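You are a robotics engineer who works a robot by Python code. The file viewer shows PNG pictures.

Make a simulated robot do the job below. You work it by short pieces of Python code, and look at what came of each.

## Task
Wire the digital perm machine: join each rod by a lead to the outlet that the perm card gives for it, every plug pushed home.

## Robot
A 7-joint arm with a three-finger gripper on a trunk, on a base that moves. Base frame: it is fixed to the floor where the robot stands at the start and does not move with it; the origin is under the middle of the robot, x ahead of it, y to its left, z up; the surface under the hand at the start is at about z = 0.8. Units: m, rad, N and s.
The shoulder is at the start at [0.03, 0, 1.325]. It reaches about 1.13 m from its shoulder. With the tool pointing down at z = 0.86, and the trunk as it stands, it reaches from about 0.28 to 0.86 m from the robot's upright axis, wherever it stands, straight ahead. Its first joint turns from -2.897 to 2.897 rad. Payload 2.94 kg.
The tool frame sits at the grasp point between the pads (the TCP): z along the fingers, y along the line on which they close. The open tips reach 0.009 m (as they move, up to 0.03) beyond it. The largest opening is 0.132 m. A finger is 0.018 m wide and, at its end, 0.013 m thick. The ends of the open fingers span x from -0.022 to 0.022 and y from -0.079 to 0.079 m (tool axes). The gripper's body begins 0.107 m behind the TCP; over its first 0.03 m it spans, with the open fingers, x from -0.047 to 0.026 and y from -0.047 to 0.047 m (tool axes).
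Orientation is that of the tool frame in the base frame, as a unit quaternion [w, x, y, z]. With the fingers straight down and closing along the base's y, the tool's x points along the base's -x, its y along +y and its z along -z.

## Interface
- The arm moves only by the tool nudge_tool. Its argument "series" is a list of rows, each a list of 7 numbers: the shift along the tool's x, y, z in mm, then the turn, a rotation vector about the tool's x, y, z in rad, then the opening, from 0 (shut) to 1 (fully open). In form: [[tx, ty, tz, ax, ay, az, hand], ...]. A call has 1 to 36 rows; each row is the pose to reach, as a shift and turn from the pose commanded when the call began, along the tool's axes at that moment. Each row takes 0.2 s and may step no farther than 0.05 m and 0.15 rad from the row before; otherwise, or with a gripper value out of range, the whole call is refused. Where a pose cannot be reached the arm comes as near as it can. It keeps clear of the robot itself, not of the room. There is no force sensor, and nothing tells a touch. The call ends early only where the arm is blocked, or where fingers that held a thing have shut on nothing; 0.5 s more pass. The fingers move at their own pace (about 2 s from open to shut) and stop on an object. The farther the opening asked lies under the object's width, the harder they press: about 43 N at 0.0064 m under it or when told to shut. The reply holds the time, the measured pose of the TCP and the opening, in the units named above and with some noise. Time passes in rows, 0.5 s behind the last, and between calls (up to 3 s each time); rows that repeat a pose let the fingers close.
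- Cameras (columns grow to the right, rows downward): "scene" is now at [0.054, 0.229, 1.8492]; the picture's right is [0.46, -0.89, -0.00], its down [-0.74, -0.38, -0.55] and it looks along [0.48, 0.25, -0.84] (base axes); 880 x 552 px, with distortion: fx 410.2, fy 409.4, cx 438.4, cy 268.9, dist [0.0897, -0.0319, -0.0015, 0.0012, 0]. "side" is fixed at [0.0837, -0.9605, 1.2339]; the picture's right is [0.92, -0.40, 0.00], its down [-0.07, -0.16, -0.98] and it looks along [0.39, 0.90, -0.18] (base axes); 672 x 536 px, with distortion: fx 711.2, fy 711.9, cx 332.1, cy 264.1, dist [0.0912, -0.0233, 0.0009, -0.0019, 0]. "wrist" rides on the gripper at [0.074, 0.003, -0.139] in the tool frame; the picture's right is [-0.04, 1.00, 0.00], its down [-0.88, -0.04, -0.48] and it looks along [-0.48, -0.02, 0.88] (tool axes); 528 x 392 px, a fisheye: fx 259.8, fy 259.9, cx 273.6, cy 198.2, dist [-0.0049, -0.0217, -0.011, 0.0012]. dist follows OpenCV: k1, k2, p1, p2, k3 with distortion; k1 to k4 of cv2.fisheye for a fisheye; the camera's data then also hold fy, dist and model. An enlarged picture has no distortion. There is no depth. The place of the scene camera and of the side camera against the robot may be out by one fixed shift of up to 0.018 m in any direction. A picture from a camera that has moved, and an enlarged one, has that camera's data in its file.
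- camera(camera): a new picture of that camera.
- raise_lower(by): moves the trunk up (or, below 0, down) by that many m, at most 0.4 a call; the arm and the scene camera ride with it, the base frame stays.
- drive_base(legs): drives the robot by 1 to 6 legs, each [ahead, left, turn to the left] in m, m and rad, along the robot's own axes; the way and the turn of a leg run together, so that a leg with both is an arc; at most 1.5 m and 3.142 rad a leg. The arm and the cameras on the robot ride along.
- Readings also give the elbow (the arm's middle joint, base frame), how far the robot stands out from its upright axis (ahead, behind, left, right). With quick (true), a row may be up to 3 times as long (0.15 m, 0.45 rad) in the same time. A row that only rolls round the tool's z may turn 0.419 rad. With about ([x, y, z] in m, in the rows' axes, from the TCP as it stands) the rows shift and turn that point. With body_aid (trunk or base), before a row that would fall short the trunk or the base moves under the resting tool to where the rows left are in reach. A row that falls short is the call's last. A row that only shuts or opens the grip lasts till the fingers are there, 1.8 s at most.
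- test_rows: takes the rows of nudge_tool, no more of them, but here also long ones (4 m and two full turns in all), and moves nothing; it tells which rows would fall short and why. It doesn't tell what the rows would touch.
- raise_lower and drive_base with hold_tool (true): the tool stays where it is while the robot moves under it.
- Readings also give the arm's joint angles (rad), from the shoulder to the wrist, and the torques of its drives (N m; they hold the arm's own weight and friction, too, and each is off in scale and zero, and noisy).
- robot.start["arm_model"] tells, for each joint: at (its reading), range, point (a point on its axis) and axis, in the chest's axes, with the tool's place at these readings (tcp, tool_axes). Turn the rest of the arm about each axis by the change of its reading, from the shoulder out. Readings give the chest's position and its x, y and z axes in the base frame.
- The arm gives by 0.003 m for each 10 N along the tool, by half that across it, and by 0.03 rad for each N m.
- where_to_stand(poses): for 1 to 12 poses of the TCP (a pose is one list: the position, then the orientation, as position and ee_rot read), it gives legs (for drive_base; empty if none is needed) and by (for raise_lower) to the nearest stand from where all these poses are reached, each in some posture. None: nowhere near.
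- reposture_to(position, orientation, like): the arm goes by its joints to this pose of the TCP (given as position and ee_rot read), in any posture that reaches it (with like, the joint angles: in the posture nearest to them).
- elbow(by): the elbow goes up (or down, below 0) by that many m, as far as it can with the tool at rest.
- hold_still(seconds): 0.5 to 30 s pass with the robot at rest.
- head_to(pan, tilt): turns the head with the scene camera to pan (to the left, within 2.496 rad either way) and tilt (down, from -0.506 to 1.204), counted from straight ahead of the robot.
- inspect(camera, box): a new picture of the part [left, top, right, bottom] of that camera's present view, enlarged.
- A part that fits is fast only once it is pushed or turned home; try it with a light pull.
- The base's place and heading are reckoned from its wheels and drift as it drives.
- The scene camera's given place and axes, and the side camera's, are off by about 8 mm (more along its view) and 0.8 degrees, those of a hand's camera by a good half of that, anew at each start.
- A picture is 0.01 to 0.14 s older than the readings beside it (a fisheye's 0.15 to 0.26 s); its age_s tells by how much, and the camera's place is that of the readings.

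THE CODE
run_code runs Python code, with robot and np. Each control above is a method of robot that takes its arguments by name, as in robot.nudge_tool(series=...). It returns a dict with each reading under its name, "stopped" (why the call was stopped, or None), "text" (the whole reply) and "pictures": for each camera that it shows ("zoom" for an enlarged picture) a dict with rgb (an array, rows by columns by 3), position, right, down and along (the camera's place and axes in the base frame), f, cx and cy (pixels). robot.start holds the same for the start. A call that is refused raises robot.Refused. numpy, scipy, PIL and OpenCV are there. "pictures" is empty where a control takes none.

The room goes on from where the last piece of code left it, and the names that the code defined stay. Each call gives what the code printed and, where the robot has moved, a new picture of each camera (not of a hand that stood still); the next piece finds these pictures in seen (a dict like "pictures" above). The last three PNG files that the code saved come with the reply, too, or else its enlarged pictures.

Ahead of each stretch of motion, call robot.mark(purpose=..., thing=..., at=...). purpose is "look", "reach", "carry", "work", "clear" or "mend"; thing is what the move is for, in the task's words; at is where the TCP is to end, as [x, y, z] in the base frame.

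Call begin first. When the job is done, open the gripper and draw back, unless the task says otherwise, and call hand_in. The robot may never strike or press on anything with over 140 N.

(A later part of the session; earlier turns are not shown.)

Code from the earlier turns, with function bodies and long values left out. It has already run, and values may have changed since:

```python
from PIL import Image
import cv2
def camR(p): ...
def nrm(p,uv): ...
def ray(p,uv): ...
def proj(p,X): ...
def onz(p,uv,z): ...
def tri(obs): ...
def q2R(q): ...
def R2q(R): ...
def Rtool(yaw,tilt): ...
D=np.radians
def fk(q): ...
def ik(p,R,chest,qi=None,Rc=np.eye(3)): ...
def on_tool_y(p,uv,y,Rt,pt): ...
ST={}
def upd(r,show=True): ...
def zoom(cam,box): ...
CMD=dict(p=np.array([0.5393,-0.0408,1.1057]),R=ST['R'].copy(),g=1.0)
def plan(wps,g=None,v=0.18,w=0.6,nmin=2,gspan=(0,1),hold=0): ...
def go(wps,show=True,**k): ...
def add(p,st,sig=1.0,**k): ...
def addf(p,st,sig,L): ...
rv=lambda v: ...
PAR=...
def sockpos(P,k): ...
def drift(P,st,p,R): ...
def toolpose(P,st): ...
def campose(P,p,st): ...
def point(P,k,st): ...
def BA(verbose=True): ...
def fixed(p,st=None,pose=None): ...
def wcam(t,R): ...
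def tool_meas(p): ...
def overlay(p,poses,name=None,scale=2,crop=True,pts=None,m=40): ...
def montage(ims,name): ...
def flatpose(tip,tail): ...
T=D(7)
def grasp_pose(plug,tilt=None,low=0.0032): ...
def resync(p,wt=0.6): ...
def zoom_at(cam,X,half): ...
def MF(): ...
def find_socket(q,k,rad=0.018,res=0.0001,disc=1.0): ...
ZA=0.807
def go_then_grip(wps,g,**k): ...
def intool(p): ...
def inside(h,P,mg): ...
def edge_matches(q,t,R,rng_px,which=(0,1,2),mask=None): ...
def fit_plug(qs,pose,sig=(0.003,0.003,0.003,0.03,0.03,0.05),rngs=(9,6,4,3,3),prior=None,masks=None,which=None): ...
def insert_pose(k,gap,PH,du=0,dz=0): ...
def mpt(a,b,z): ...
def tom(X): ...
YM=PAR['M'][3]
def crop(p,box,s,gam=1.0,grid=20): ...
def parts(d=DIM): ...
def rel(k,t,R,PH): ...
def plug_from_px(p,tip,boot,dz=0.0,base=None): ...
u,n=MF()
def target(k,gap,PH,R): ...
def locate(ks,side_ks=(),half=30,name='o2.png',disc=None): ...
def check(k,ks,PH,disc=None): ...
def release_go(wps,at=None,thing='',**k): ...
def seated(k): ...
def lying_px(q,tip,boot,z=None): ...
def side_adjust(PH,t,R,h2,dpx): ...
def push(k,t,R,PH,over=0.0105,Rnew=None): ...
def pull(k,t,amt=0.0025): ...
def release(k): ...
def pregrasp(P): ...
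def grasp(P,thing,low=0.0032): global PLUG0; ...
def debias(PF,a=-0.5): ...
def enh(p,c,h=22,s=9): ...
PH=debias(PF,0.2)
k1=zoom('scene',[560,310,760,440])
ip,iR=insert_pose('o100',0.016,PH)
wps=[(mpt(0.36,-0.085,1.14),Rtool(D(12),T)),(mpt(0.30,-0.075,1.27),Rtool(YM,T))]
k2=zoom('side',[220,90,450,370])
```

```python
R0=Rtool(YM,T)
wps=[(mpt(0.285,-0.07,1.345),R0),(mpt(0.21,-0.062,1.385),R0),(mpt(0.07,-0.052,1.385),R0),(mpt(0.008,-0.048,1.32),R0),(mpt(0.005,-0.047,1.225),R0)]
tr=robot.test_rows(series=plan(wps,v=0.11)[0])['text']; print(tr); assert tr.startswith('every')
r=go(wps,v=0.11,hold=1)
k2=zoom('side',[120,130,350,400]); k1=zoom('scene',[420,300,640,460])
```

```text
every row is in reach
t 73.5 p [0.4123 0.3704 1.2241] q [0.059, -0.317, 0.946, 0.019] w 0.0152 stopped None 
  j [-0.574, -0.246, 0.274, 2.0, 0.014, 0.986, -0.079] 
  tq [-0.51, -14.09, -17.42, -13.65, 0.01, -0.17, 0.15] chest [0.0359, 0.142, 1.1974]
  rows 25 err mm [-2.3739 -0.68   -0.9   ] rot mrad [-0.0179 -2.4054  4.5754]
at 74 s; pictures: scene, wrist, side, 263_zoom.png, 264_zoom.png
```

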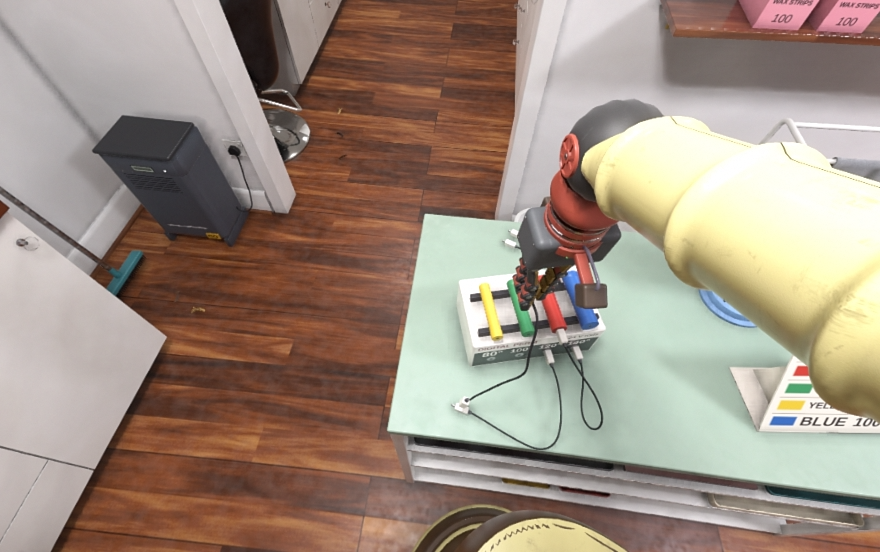

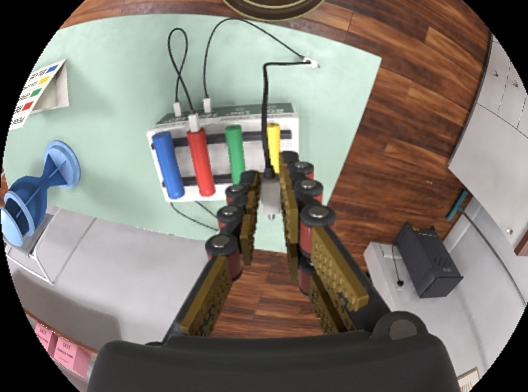

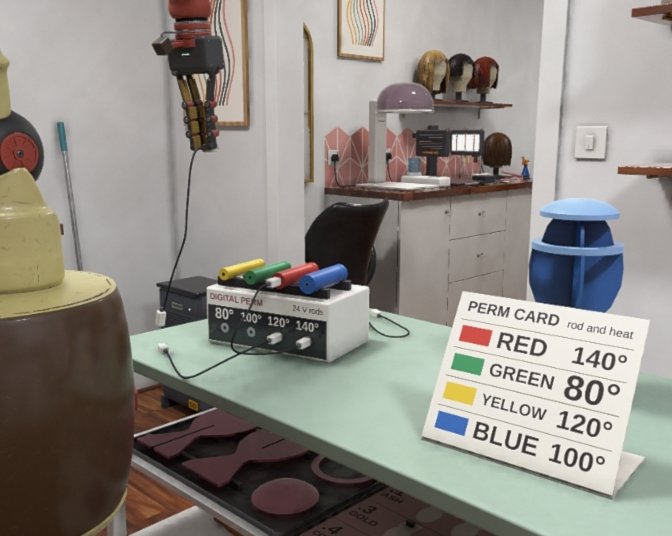

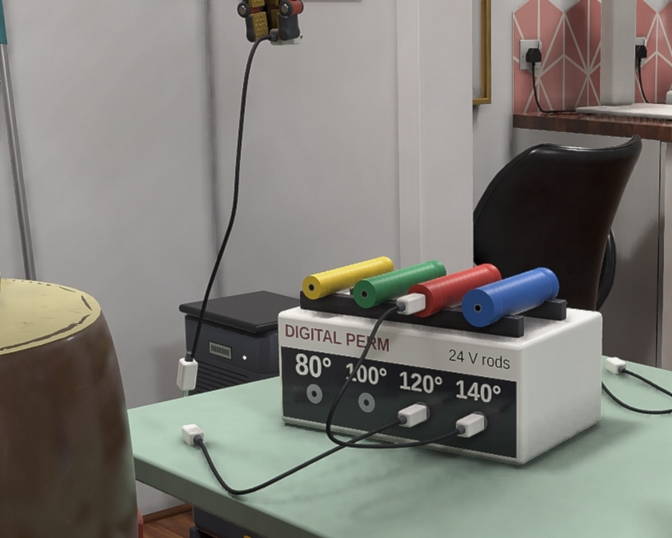

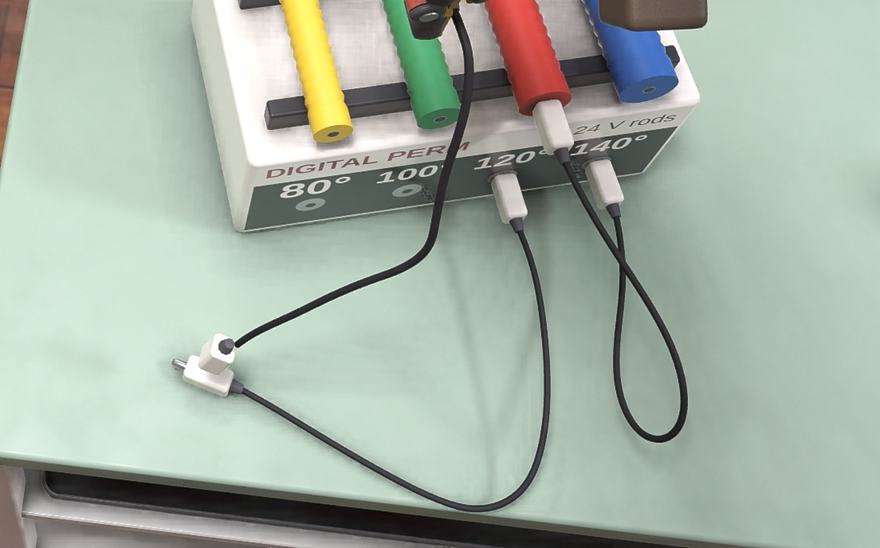

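```python
ims=[]
for s in (2.0,0.5,0.8):
    r=upd(robot.hold_still(seconds=s),False); print(r['time_s'])
    ims.append(np.concatenate([cv2.resize(r['pictures']['scene']['rgb'][320:460,440:600],None,fx=3,fy=3),cv2.resize(r['pictures']['side']['rgb'][270:390,130:290],None,fx=3,fy=3)],0))
montage(ims,'o1.png')
```

```text
78.5
Traceback (most recent call last):
  File "code43", line 5, in <module>
    ims.append(np.concatenate([cv2.resize(r['pictures']['scene']['rgb'][320:460,440:600],None,fx=3,fy=3),cv2.resize(r['pictures']['side']['rgb'][270:390,130:290],None,fx=3,fy=3)],0))
                                          ~~~~~~~~~~~~~^^^^^^^^^
KeyError: 'scene'
at 79 s; pictures: scene, wrist, side
```

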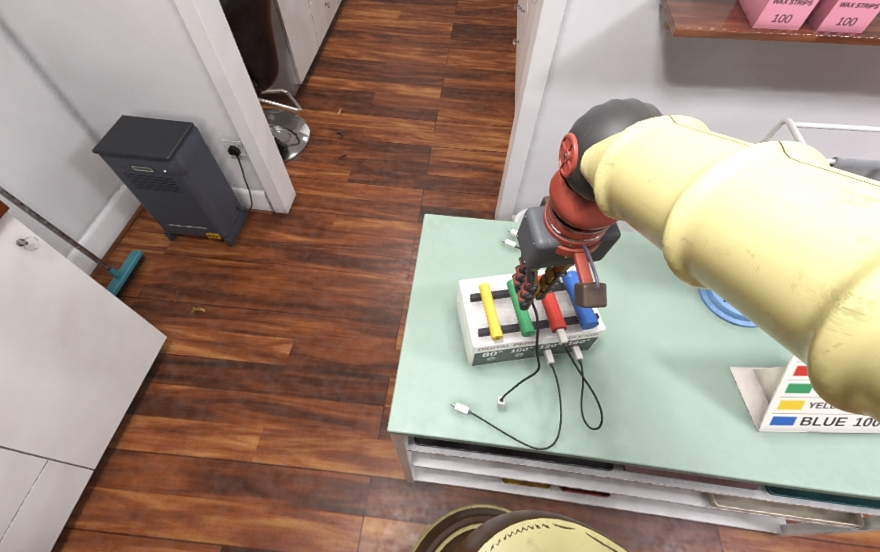

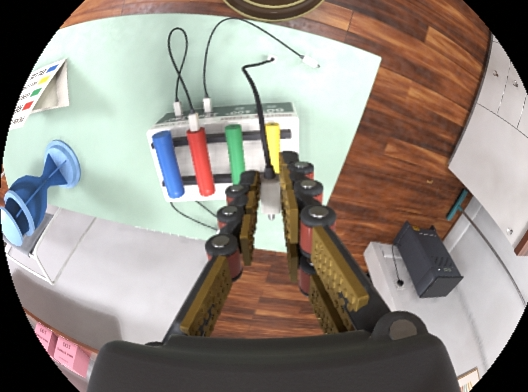

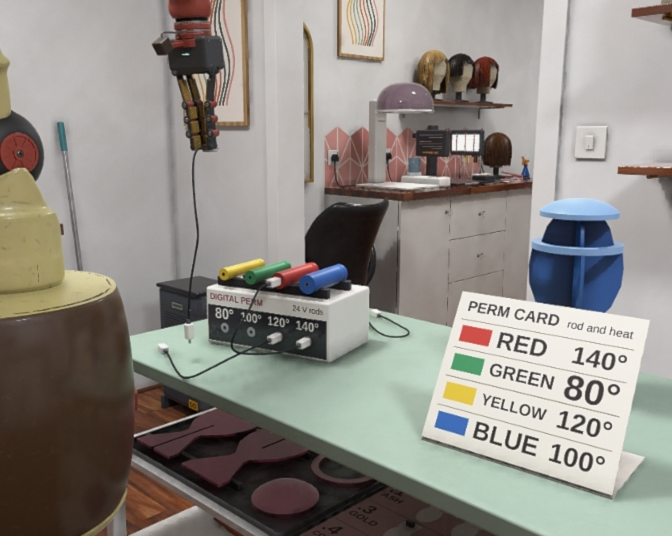

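```python
def full(cam): return fixed(dict(seen[cam],cam=cam,tcp=ST['p'],Rt=ST['R']))
print(tom(tri([(full('scene'),(501,403)),(full('side'),(189,331))])[0]))
wps=[(mpt(0.0,-0.025,1.20),R0),(mpt(0.003,-0.035,1.14),R0),(mpt(0.02,-0.05,1.04),R0)]
r=go(wps,v=0.09)
k2=zoom('side',[130,230,330,400]); k1=zoom('scene',[420,320,620,460])
```

```text
[-0.0047 -0.1021  0.8563]
t 81.4 p [0.4199 0.358  1.0412] q [0.058, -0.317, 0.946, 0.021] w 0.0152 stopped None 
  j [-0.538, -0.105, 0.487, 2.114, 0.031, 0.518, -0.136] 
  tq [-0.74, -18.21, -18.31, -10.18, 0.03, -0.19, 0.16] chest [0.0358, 0.1424, 1.1982]
  rows 12 err mm [-1.3527  0.7301  1.2   ] rot mrad [3.1421 0.7498 4.8458]
at 81 s; pictures: scene, wrist, side, 269_zoom.png, 270_zoom.png
```

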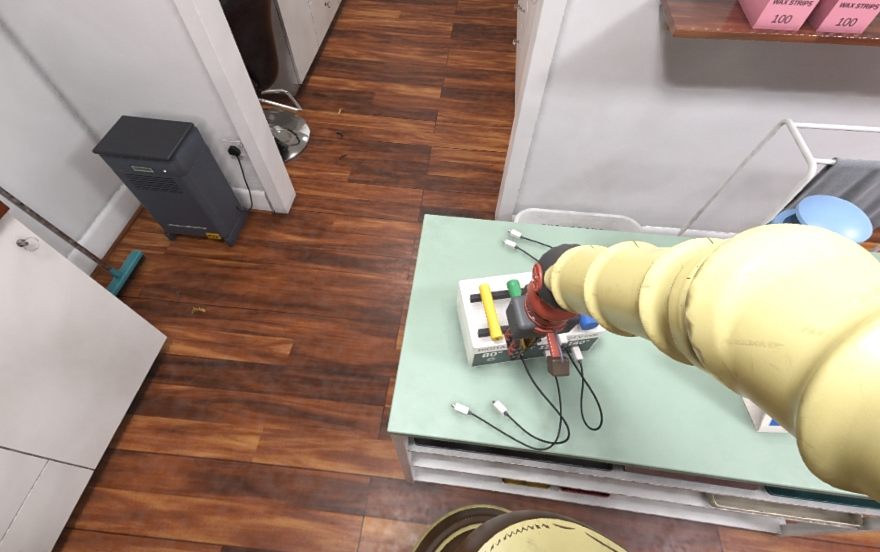

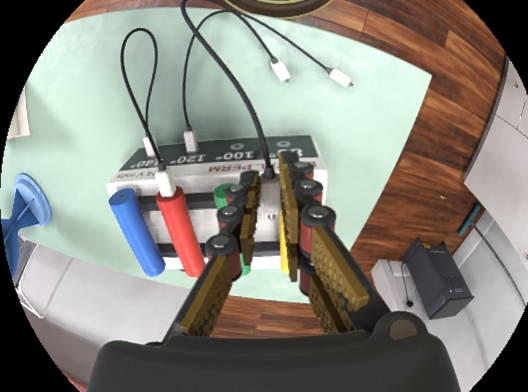

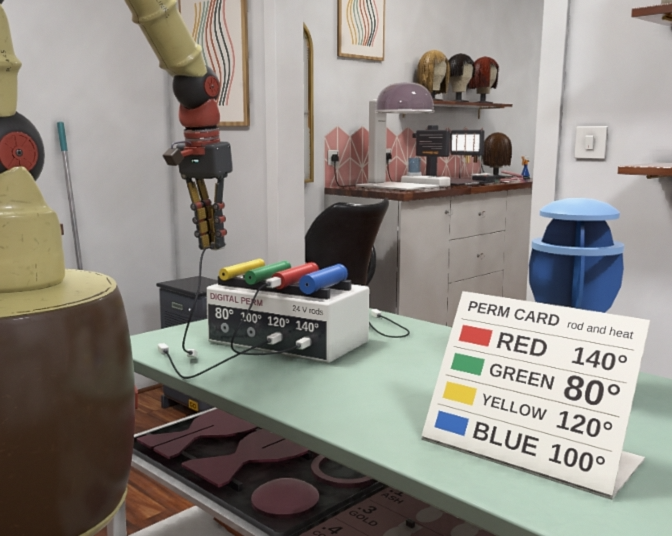

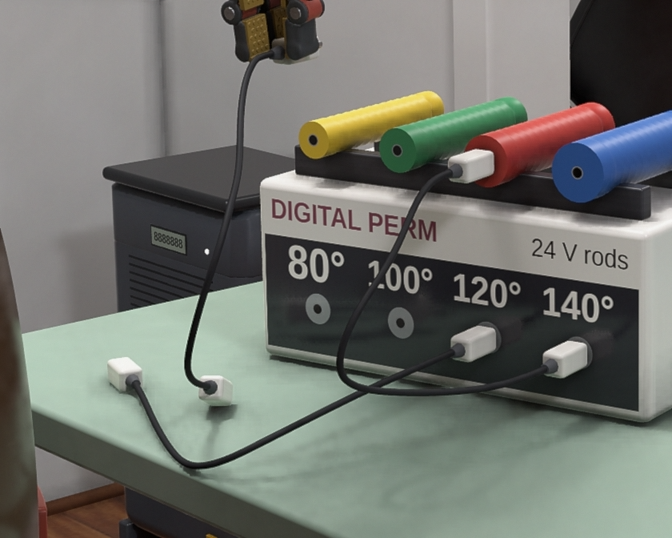

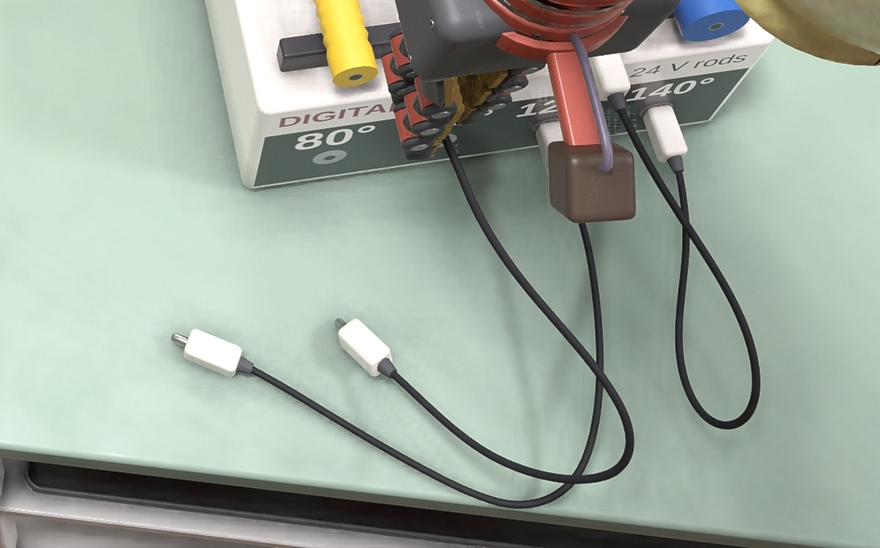

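```python
r=go([(mpt(0.05,-0.047,0.95),iR),(mpt(0.064,-0.043,0.885),iR),(ip,iR)],v=0.1,hold=2)
t,R,h1,h2=check('o100',['o80','o100','B'],PH)
```

```text
t 84.3 p [0.4531 0.326  0.8672] q [0.058, -0.317, 0.946, 0.02] w 0.0152 stopped None 
  j [-0.424, 0.187, 0.731, 1.953, 0.195, 0.148, -0.414] 
  tq [-0.52, -23.5, -18.65, -5.77, 0.09, -0.13, 0.08] chest [0.0369, 0.1438, 1.1979]
  rows 13 err mm [0.3472 1.1637 0.8252] rot mrad [ 3.7224 -1.3398  2.4261]
locate res [ 0.1 -0.1 -0.  -0.1 -0.9  0.3] vs reading [-0.2 -0.7  0.6 -0.1 -0.4 -0.3]
  vs cmd u,n,z [-0.41  0.01  0.9 ] mrad [ 4.  -3.5  2. ]
pin tip rel socket u,n,z mm [-0.52 -6.85  1.09] plug roll,pitch,yaw deg [ 0.07 -0.3   0.12]
at 84 s; pictures: scene, wrist, side, o1.png
```

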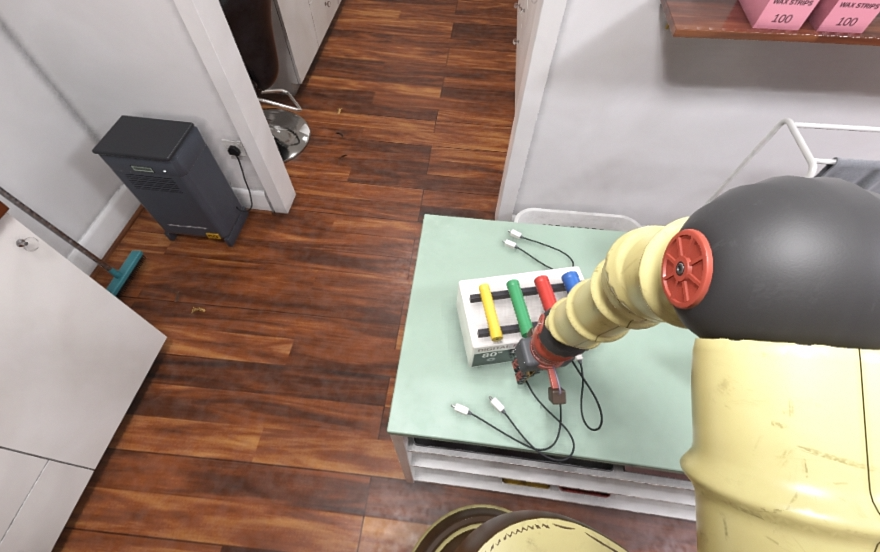

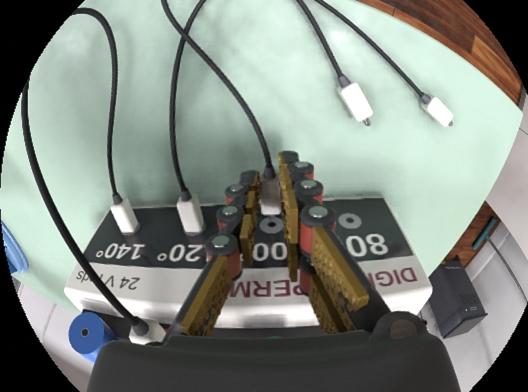

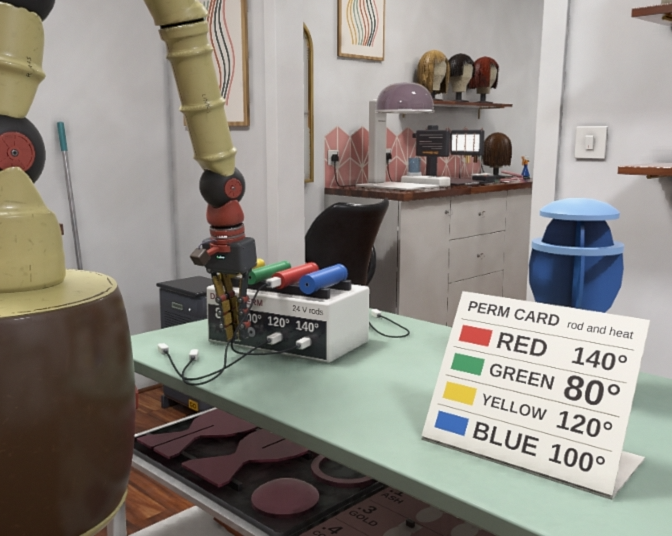

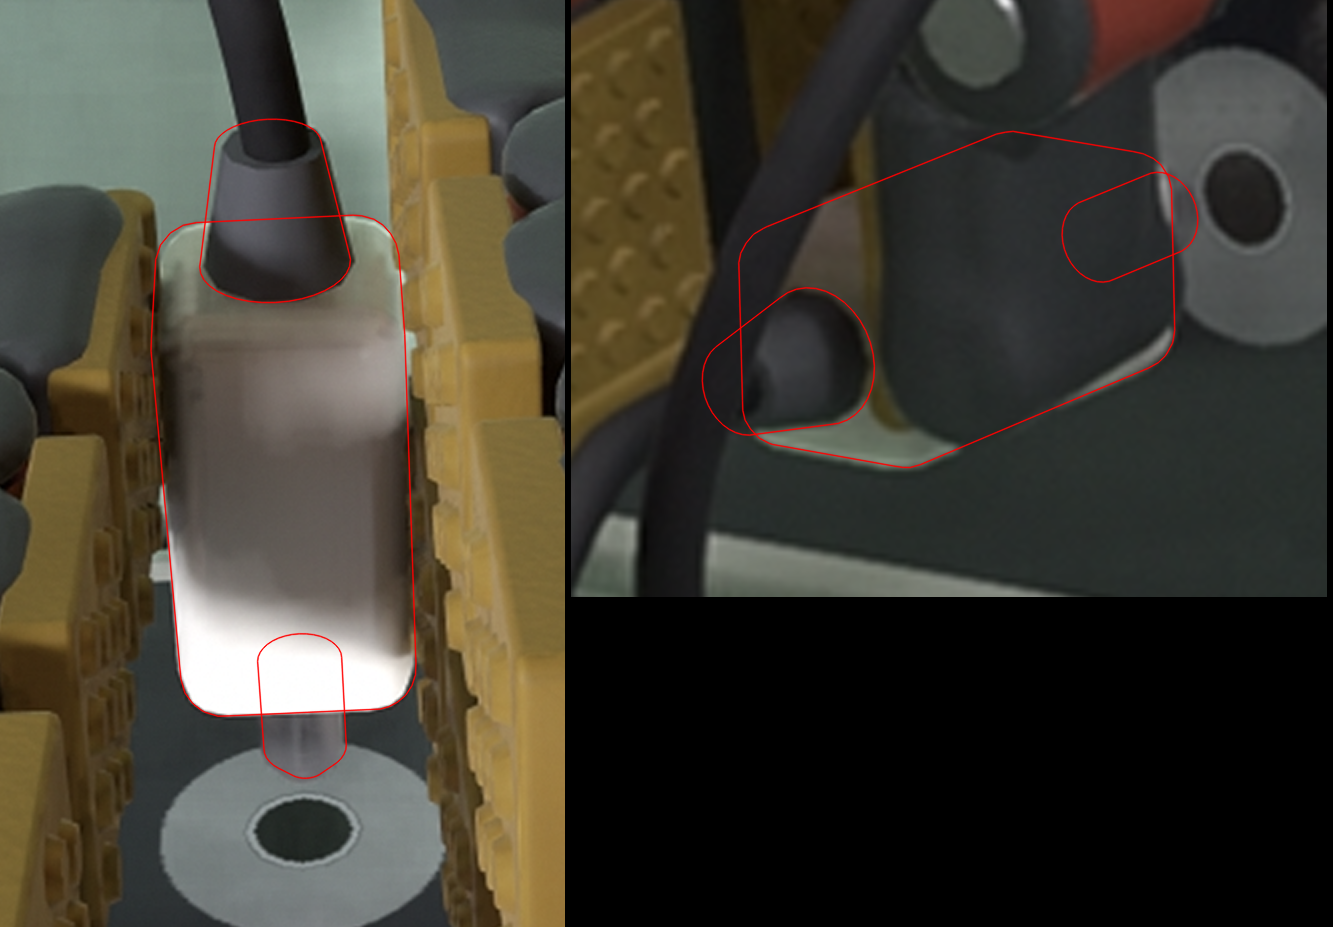

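```python
r=push('o100',t,R,PH)
t,R,h1,h2=check('o100',['o80','B'],PH)
```

```text
t 86.4 p [0.4651 0.3361 0.8657] q [0.051, -0.315, 0.948, 0.016] w 0.0152 stopped None 
  j [-0.44, 0.246, 0.686, 1.913, 0.11, 0.195, -0.311] 
  tq [-4.04, -27.72, -25.17, -15.63, 0.7, -4.85, 0.0] chest [0.0339, 0.1394, 1.1989]
  rows 10 err mm [-8.8269 -4.4324 -0.4805] rot mrad [-12.1765  13.1703  -4.8457]
locate res [-0.   0.1 -0.8 -0.3] vs reading [ 0.1 -0.7  0.4  0.3 -0.2 -0.6]
  vs cmd u,n,z [ -0.51 -10.03   0.48] mrad [-10.9  14.1  -4.8]
pin tip rel socket u,n,z mm [-0.32  8.98 -0.18] plug roll,pitch,yaw deg [ 0.05  0.72 -0.16]
at 86 s; pictures: scene, wrist, side, o1.png
```

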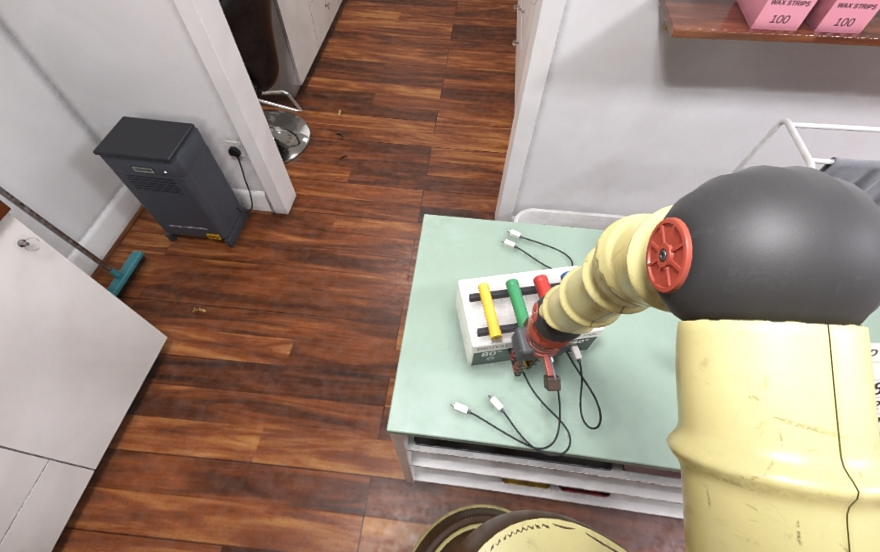

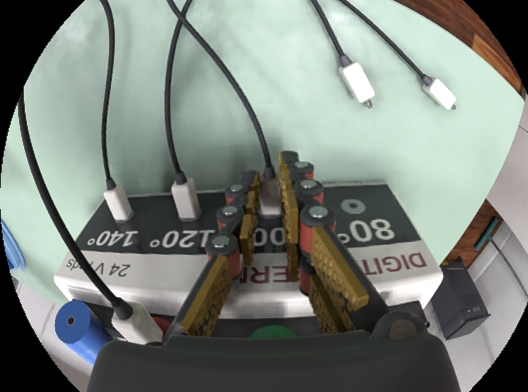

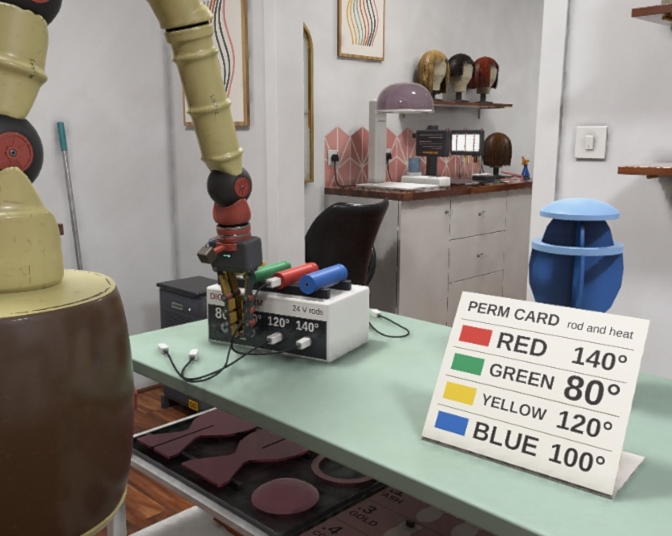

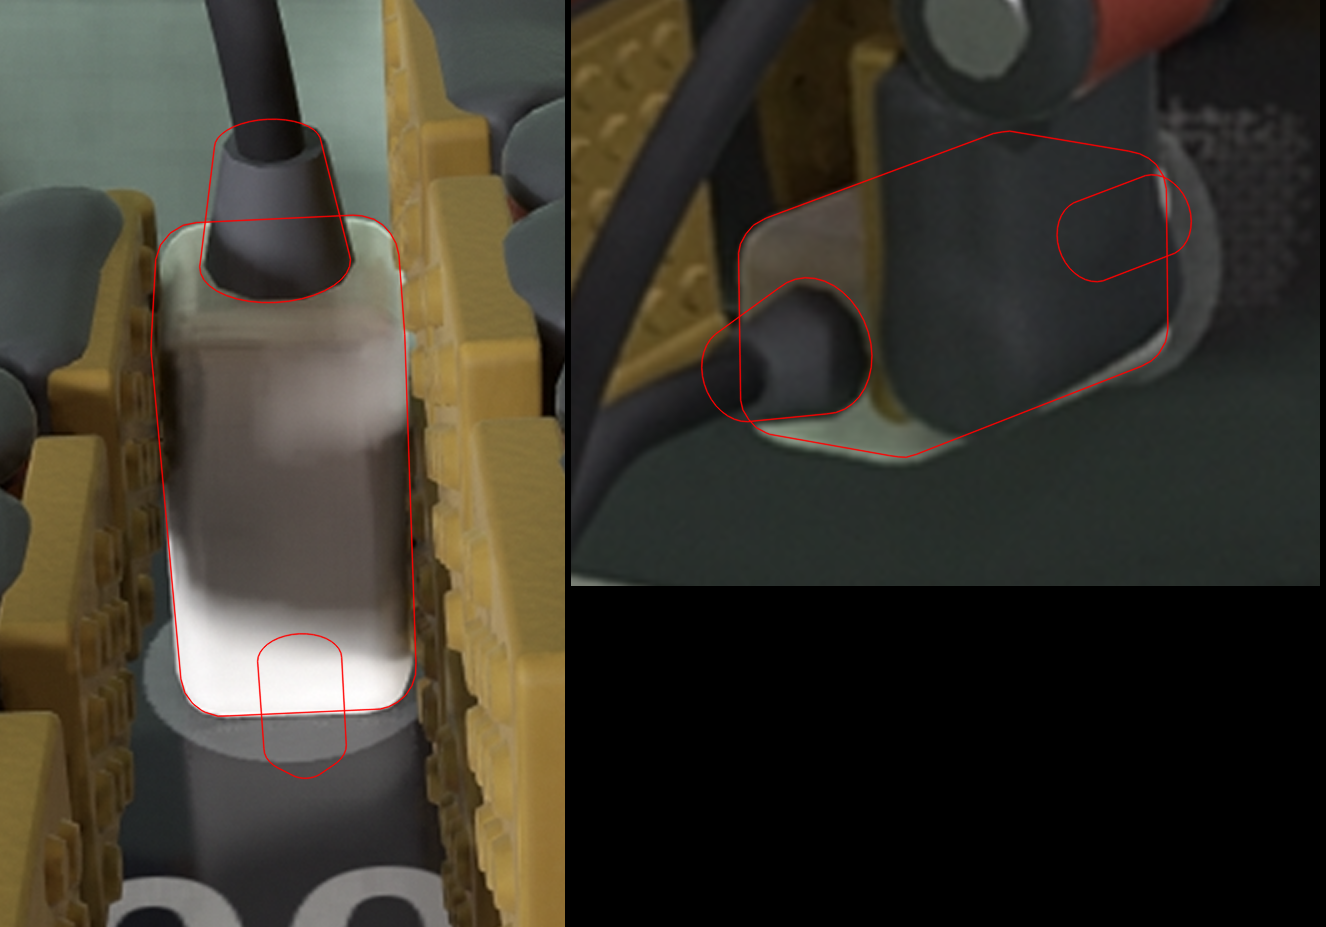

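```python
r=pull('o100',t,0.003)
t,R,h1,h2=check('o100',['o80','B'],PH)
k1=zoom('scene',[440,380,540,442]); Image.fromarray(k1['rgb']).save('o2.png')
```

```text
t 87.4 p [0.4653 0.3333 0.8653] q [0.058, -0.317, 0.947, 0.019] w 0.0152 stopped None 
  j [-0.433, 0.22, 0.709, 1.927, 0.159, 0.162, -0.367] 
  tq [-1.17, -23.09, -16.61, -3.62, 0.07, 0.91, 0.08] chest [0.0382, 0.1421, 1.1975]
  rows 4 err mm [ 1.807   0.5681 -0.8805] rot mrad [-2.261   1.6292 -0.3507]
locate res [-0.1  0.2  0.2  0.7] vs reading [ 0.6  0.3  0.8 -0.3 -0.2  0.1]
  vs cmd u,n,z [-0.47  2.57 -0.11] mrad [-1.4 -0.2 -0.6]
pin tip rel socket u,n,z mm [-0.41  9.02 -0.14] plug roll,pitch,yaw deg [-0.01 -0.26  0.08]
at 87 s; pictures: scene, wrist, side, o1.png, o2.png
```

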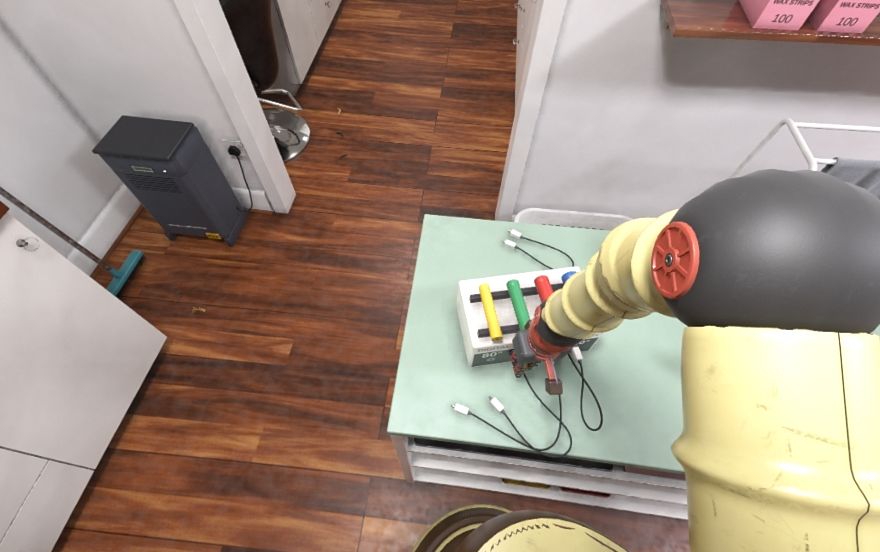

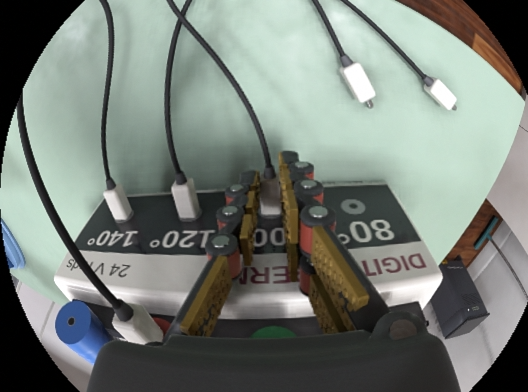

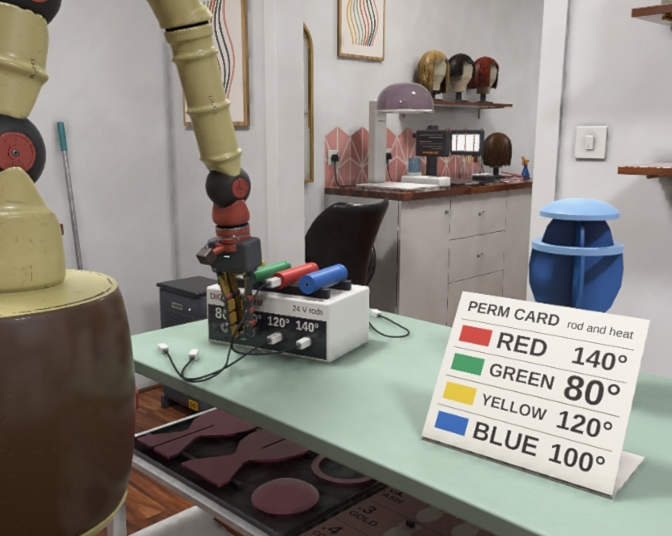

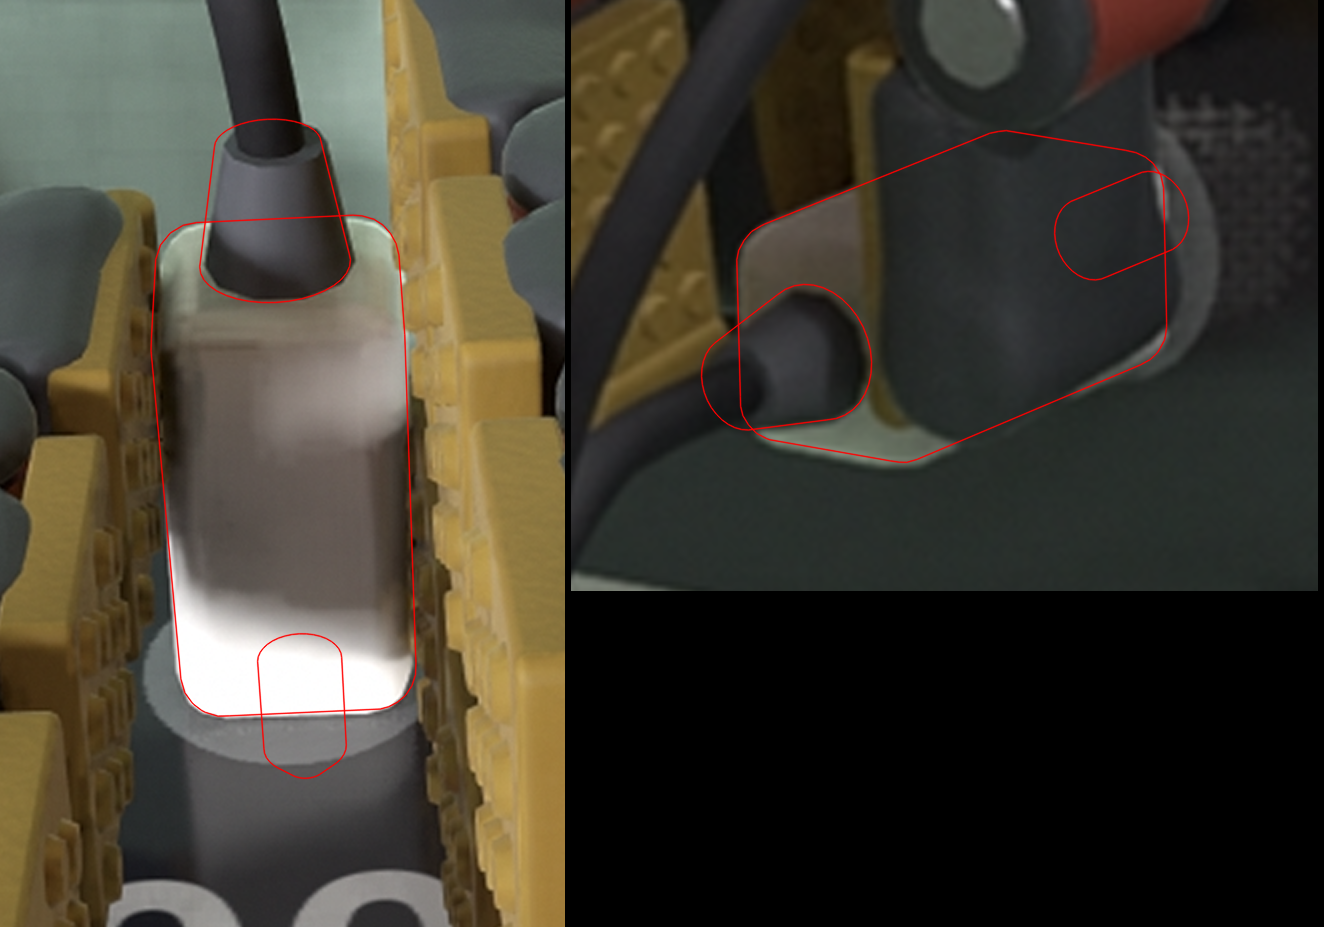

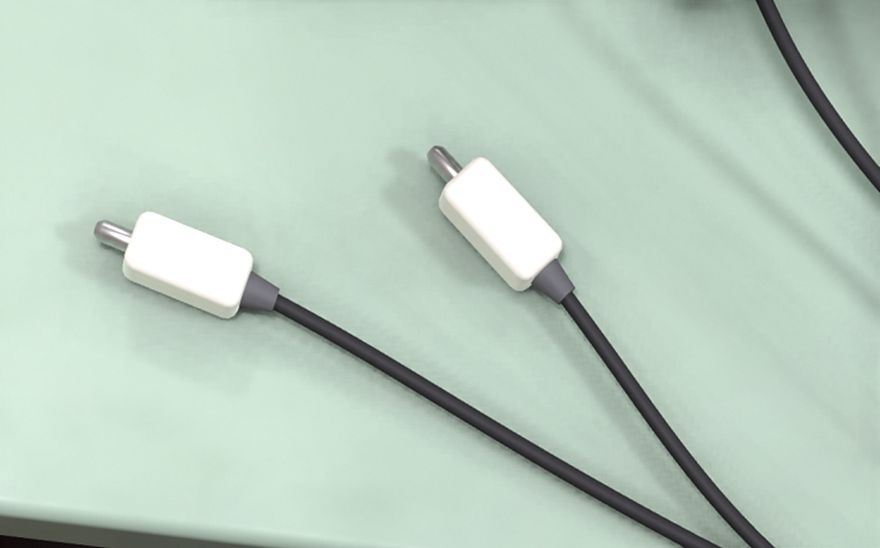

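```python
q=fixed(k1); D1=flatpose(onz(q,(431,148),ZA),onz(q,(568,297),ZA)); A2=flatpose(onz(q,(95,229),ZA),onz(q,(276,300),ZA)); print(tom(D1[0]),tom(A2[0]))
k2=zoom('wrist',[315,40,400,125]); D1=fit_plug([fixed(k2,pose=wcam(t,R))],D1,sig=(0.005,0.005,0.00005,0.001,0.001,0.08),which=[(0,2)],rngs=(20,14,9,5,3,3))
gp,gR=grasp_pose(D1)
release('o100')
robot.mark(purpose='reach',thing='free plug of the 100° lead',at=[float(x) for x in gp])
r=go([(mpt(0.064,-0.036,0.90),CMD['R']),(mpt(0.025,-0.085,0.905),Rtool(D(58),T)),(gp+[0,0,0.045],gR),(gp+[0,0,0.024],gR)],v=0.12,hold=1)
D1,q=pregrasp(D1)
h2=zoom_at('side',sockpos(PAR,'o120')-n*0.015,56); montage([overlay(fixed(h2),[seated('o100'),seated('o120'),seated('o140')],scale=3,m=60)],'o2.png')
```

```text
[-0.0122 -0.0781  0.807 ] [-0.0959 -0.0815  0.807 ]
fit d(mm,deg) [-0.39 -0.41 -0.01] [0.   0.   0.43] med res px 0.25
t 90.5 p [0.3687 0.3415 0.8558] q [0.049, -0.565, 0.823, 0.032] w 0.0287 stopped None 
  j [-0.529, -0.037, 1.005, 1.934, 0.461, 0.162, -1.127] 
  tq [-0.07, -19.56, -18.14, -5.24, 0.14, 0.1, 0.1] chest [0.035, 0.1419, 1.1976]
  rows 9 err mm [-1.2425  0.8104 -1.7687] rot mrad [-5.719  -0.6849  1.1926]
meas-cmd mm [-1.3973  1.6954 -1.2409] mrad [-4.7391 -0.474   1.3842]
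fit d(mm,deg) [-0.25  0.27  0.  ] [-0.   -0.01 -0.27] med res px 0.46
at 91 s; pictures: scene, wrist, side, o1.png, o2.png
```

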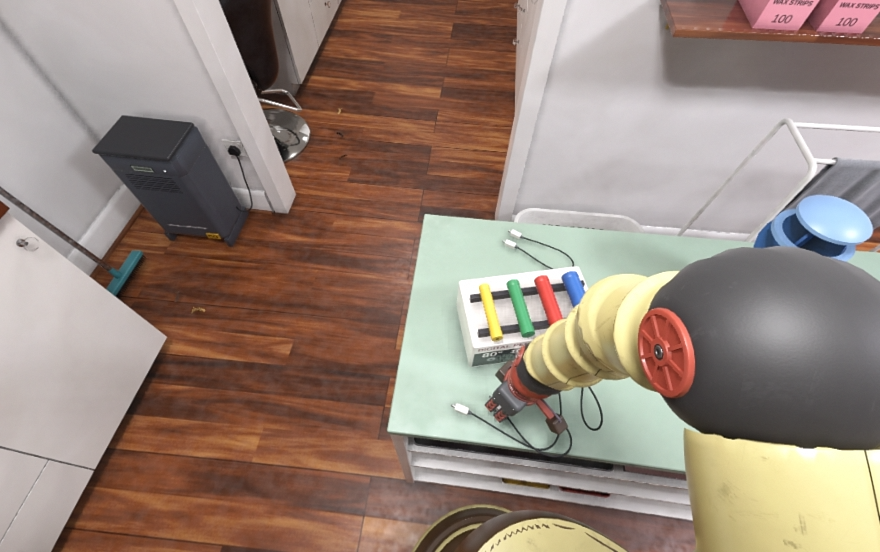

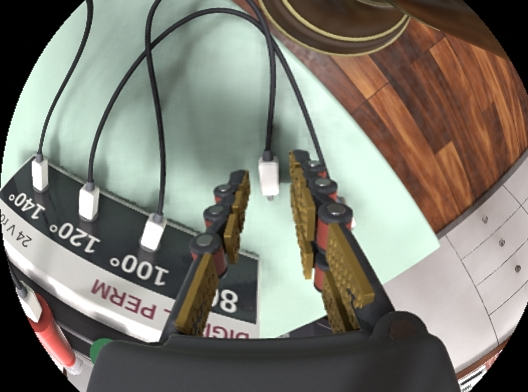

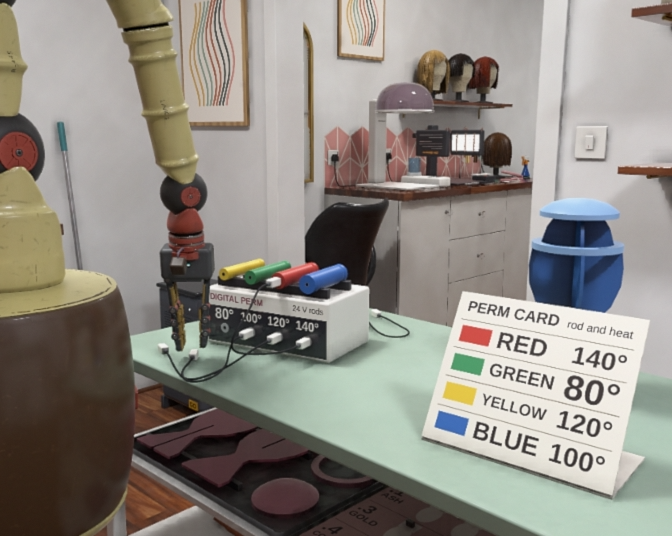

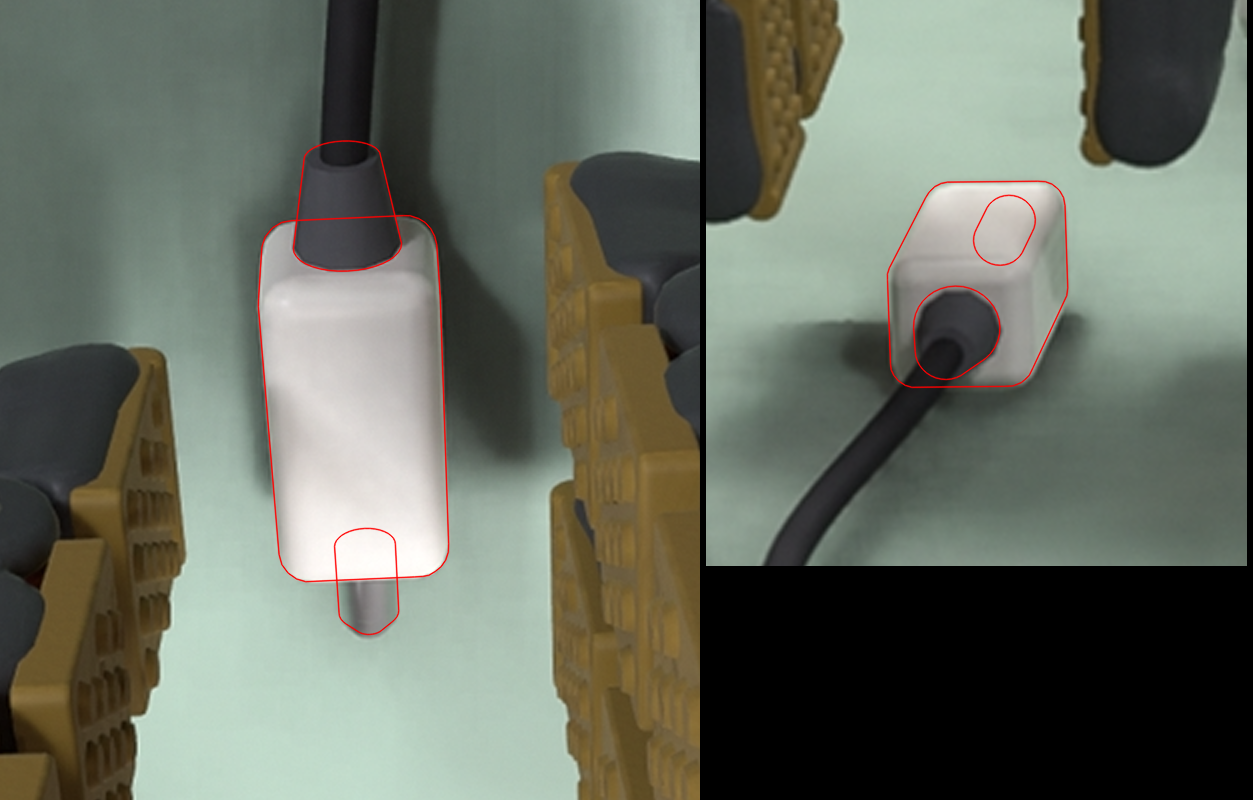

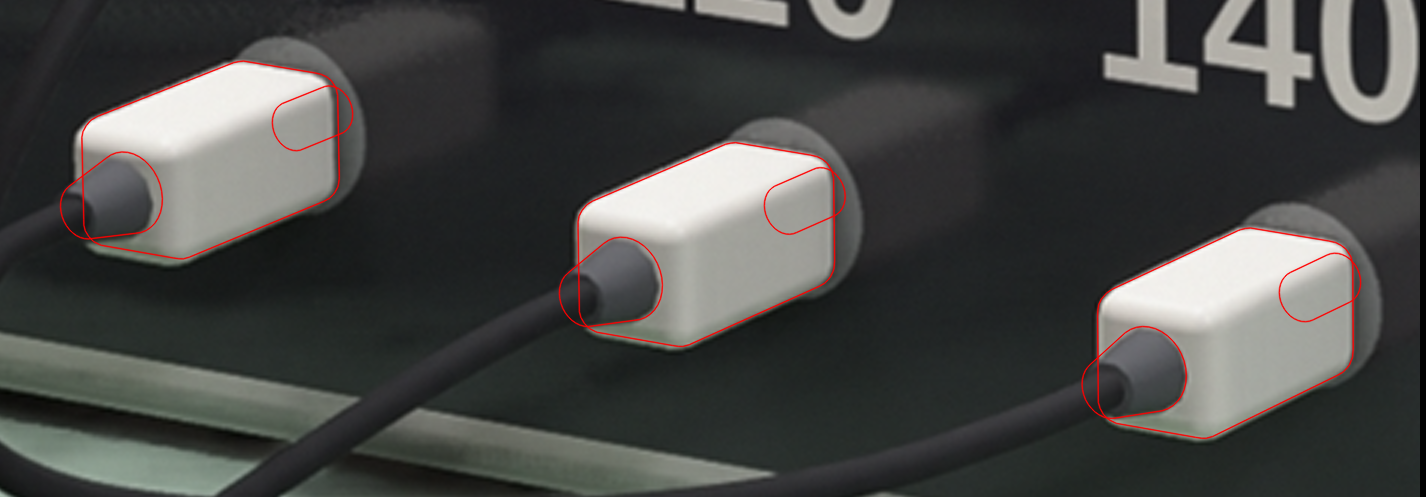

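```python
ims=[]
for k in ('o100','o120','o140'):
    z=zoom_at('wrist',sockpos(PAR,k)-n*0.015,28); ims.append(z['rgb'])
montage(ims,'o1.png')
montage([crop(h2,[70,180,600,370],3)],'o2.png')
```

```text
at 91 s; pictures: o1.png, o2.png
```

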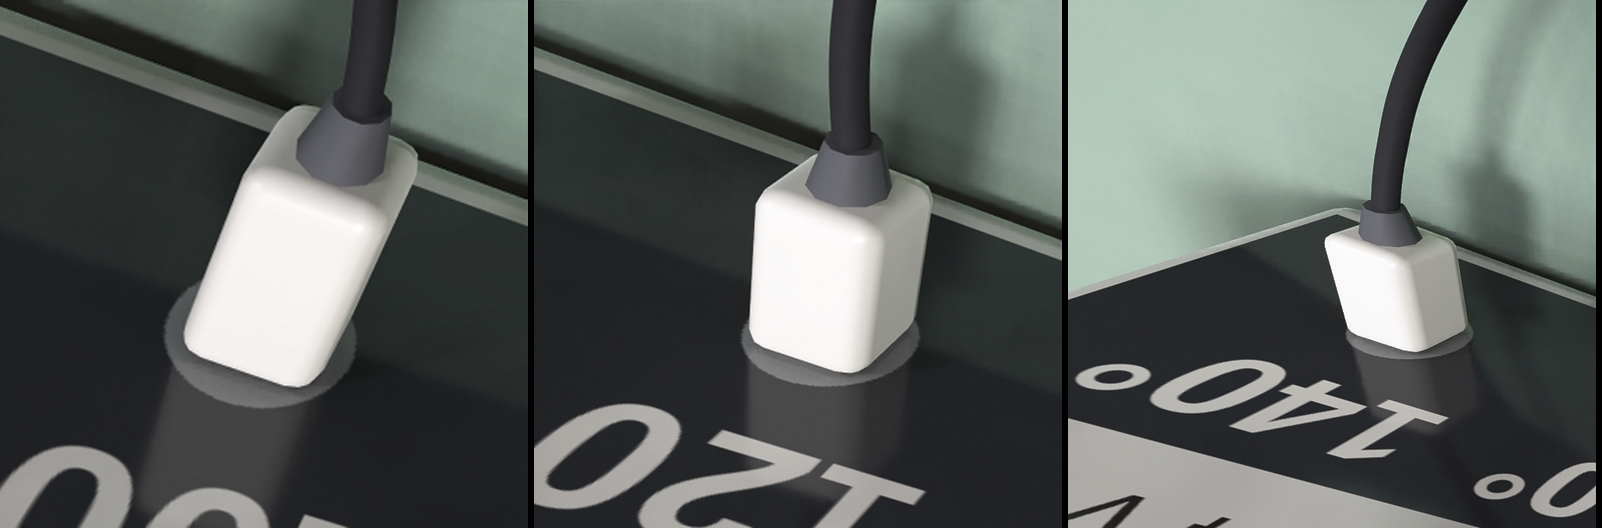

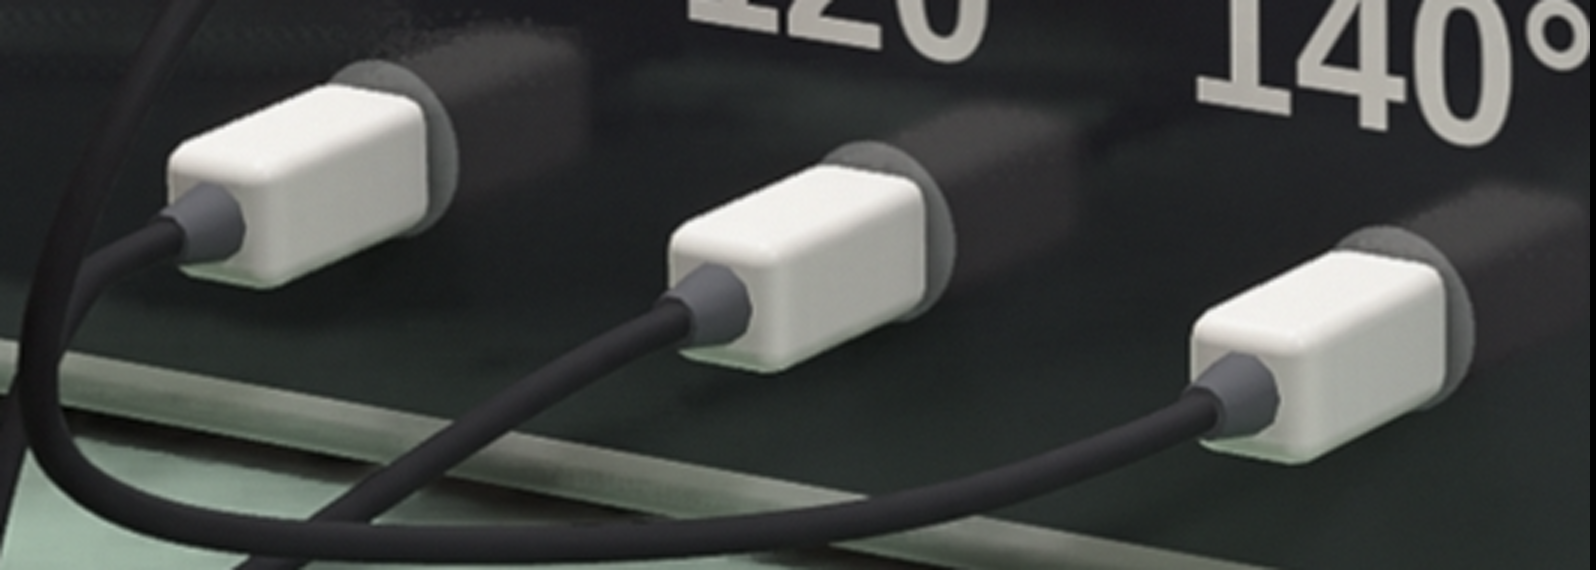

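```python
AHEAD=0.0229
PF,e1=grasp(D1,'free plug of the 100° lead',low=0.0035)
```

```text
t 93.0 p [0.371  0.3415 0.8327] q [0.048, -0.561, 0.825, 0.035] w 0.015 stopped None 
  j [-0.518, -0.049, 1.121, 1.841, 0.532, 0.157, -1.201] 
  tq [-0.17, -18.53, -18.64, -4.76, -0.01, -0.23, 0.17] chest [0.035, 0.1419, 1.1976]
  err mm [ 1.3481  0.6466 -0.5731]
meas-cmd mm [ 0.6626  0.6485 -0.9105] mrad [-0.1909  5.407  -1.0451]
fit d(mm,deg) [-0.51 -0.12 -0.28] [-0.06 -0.16 -0.17] med res px 0.47
at 93 s; pictures: scene, wrist, side, o1.png
```

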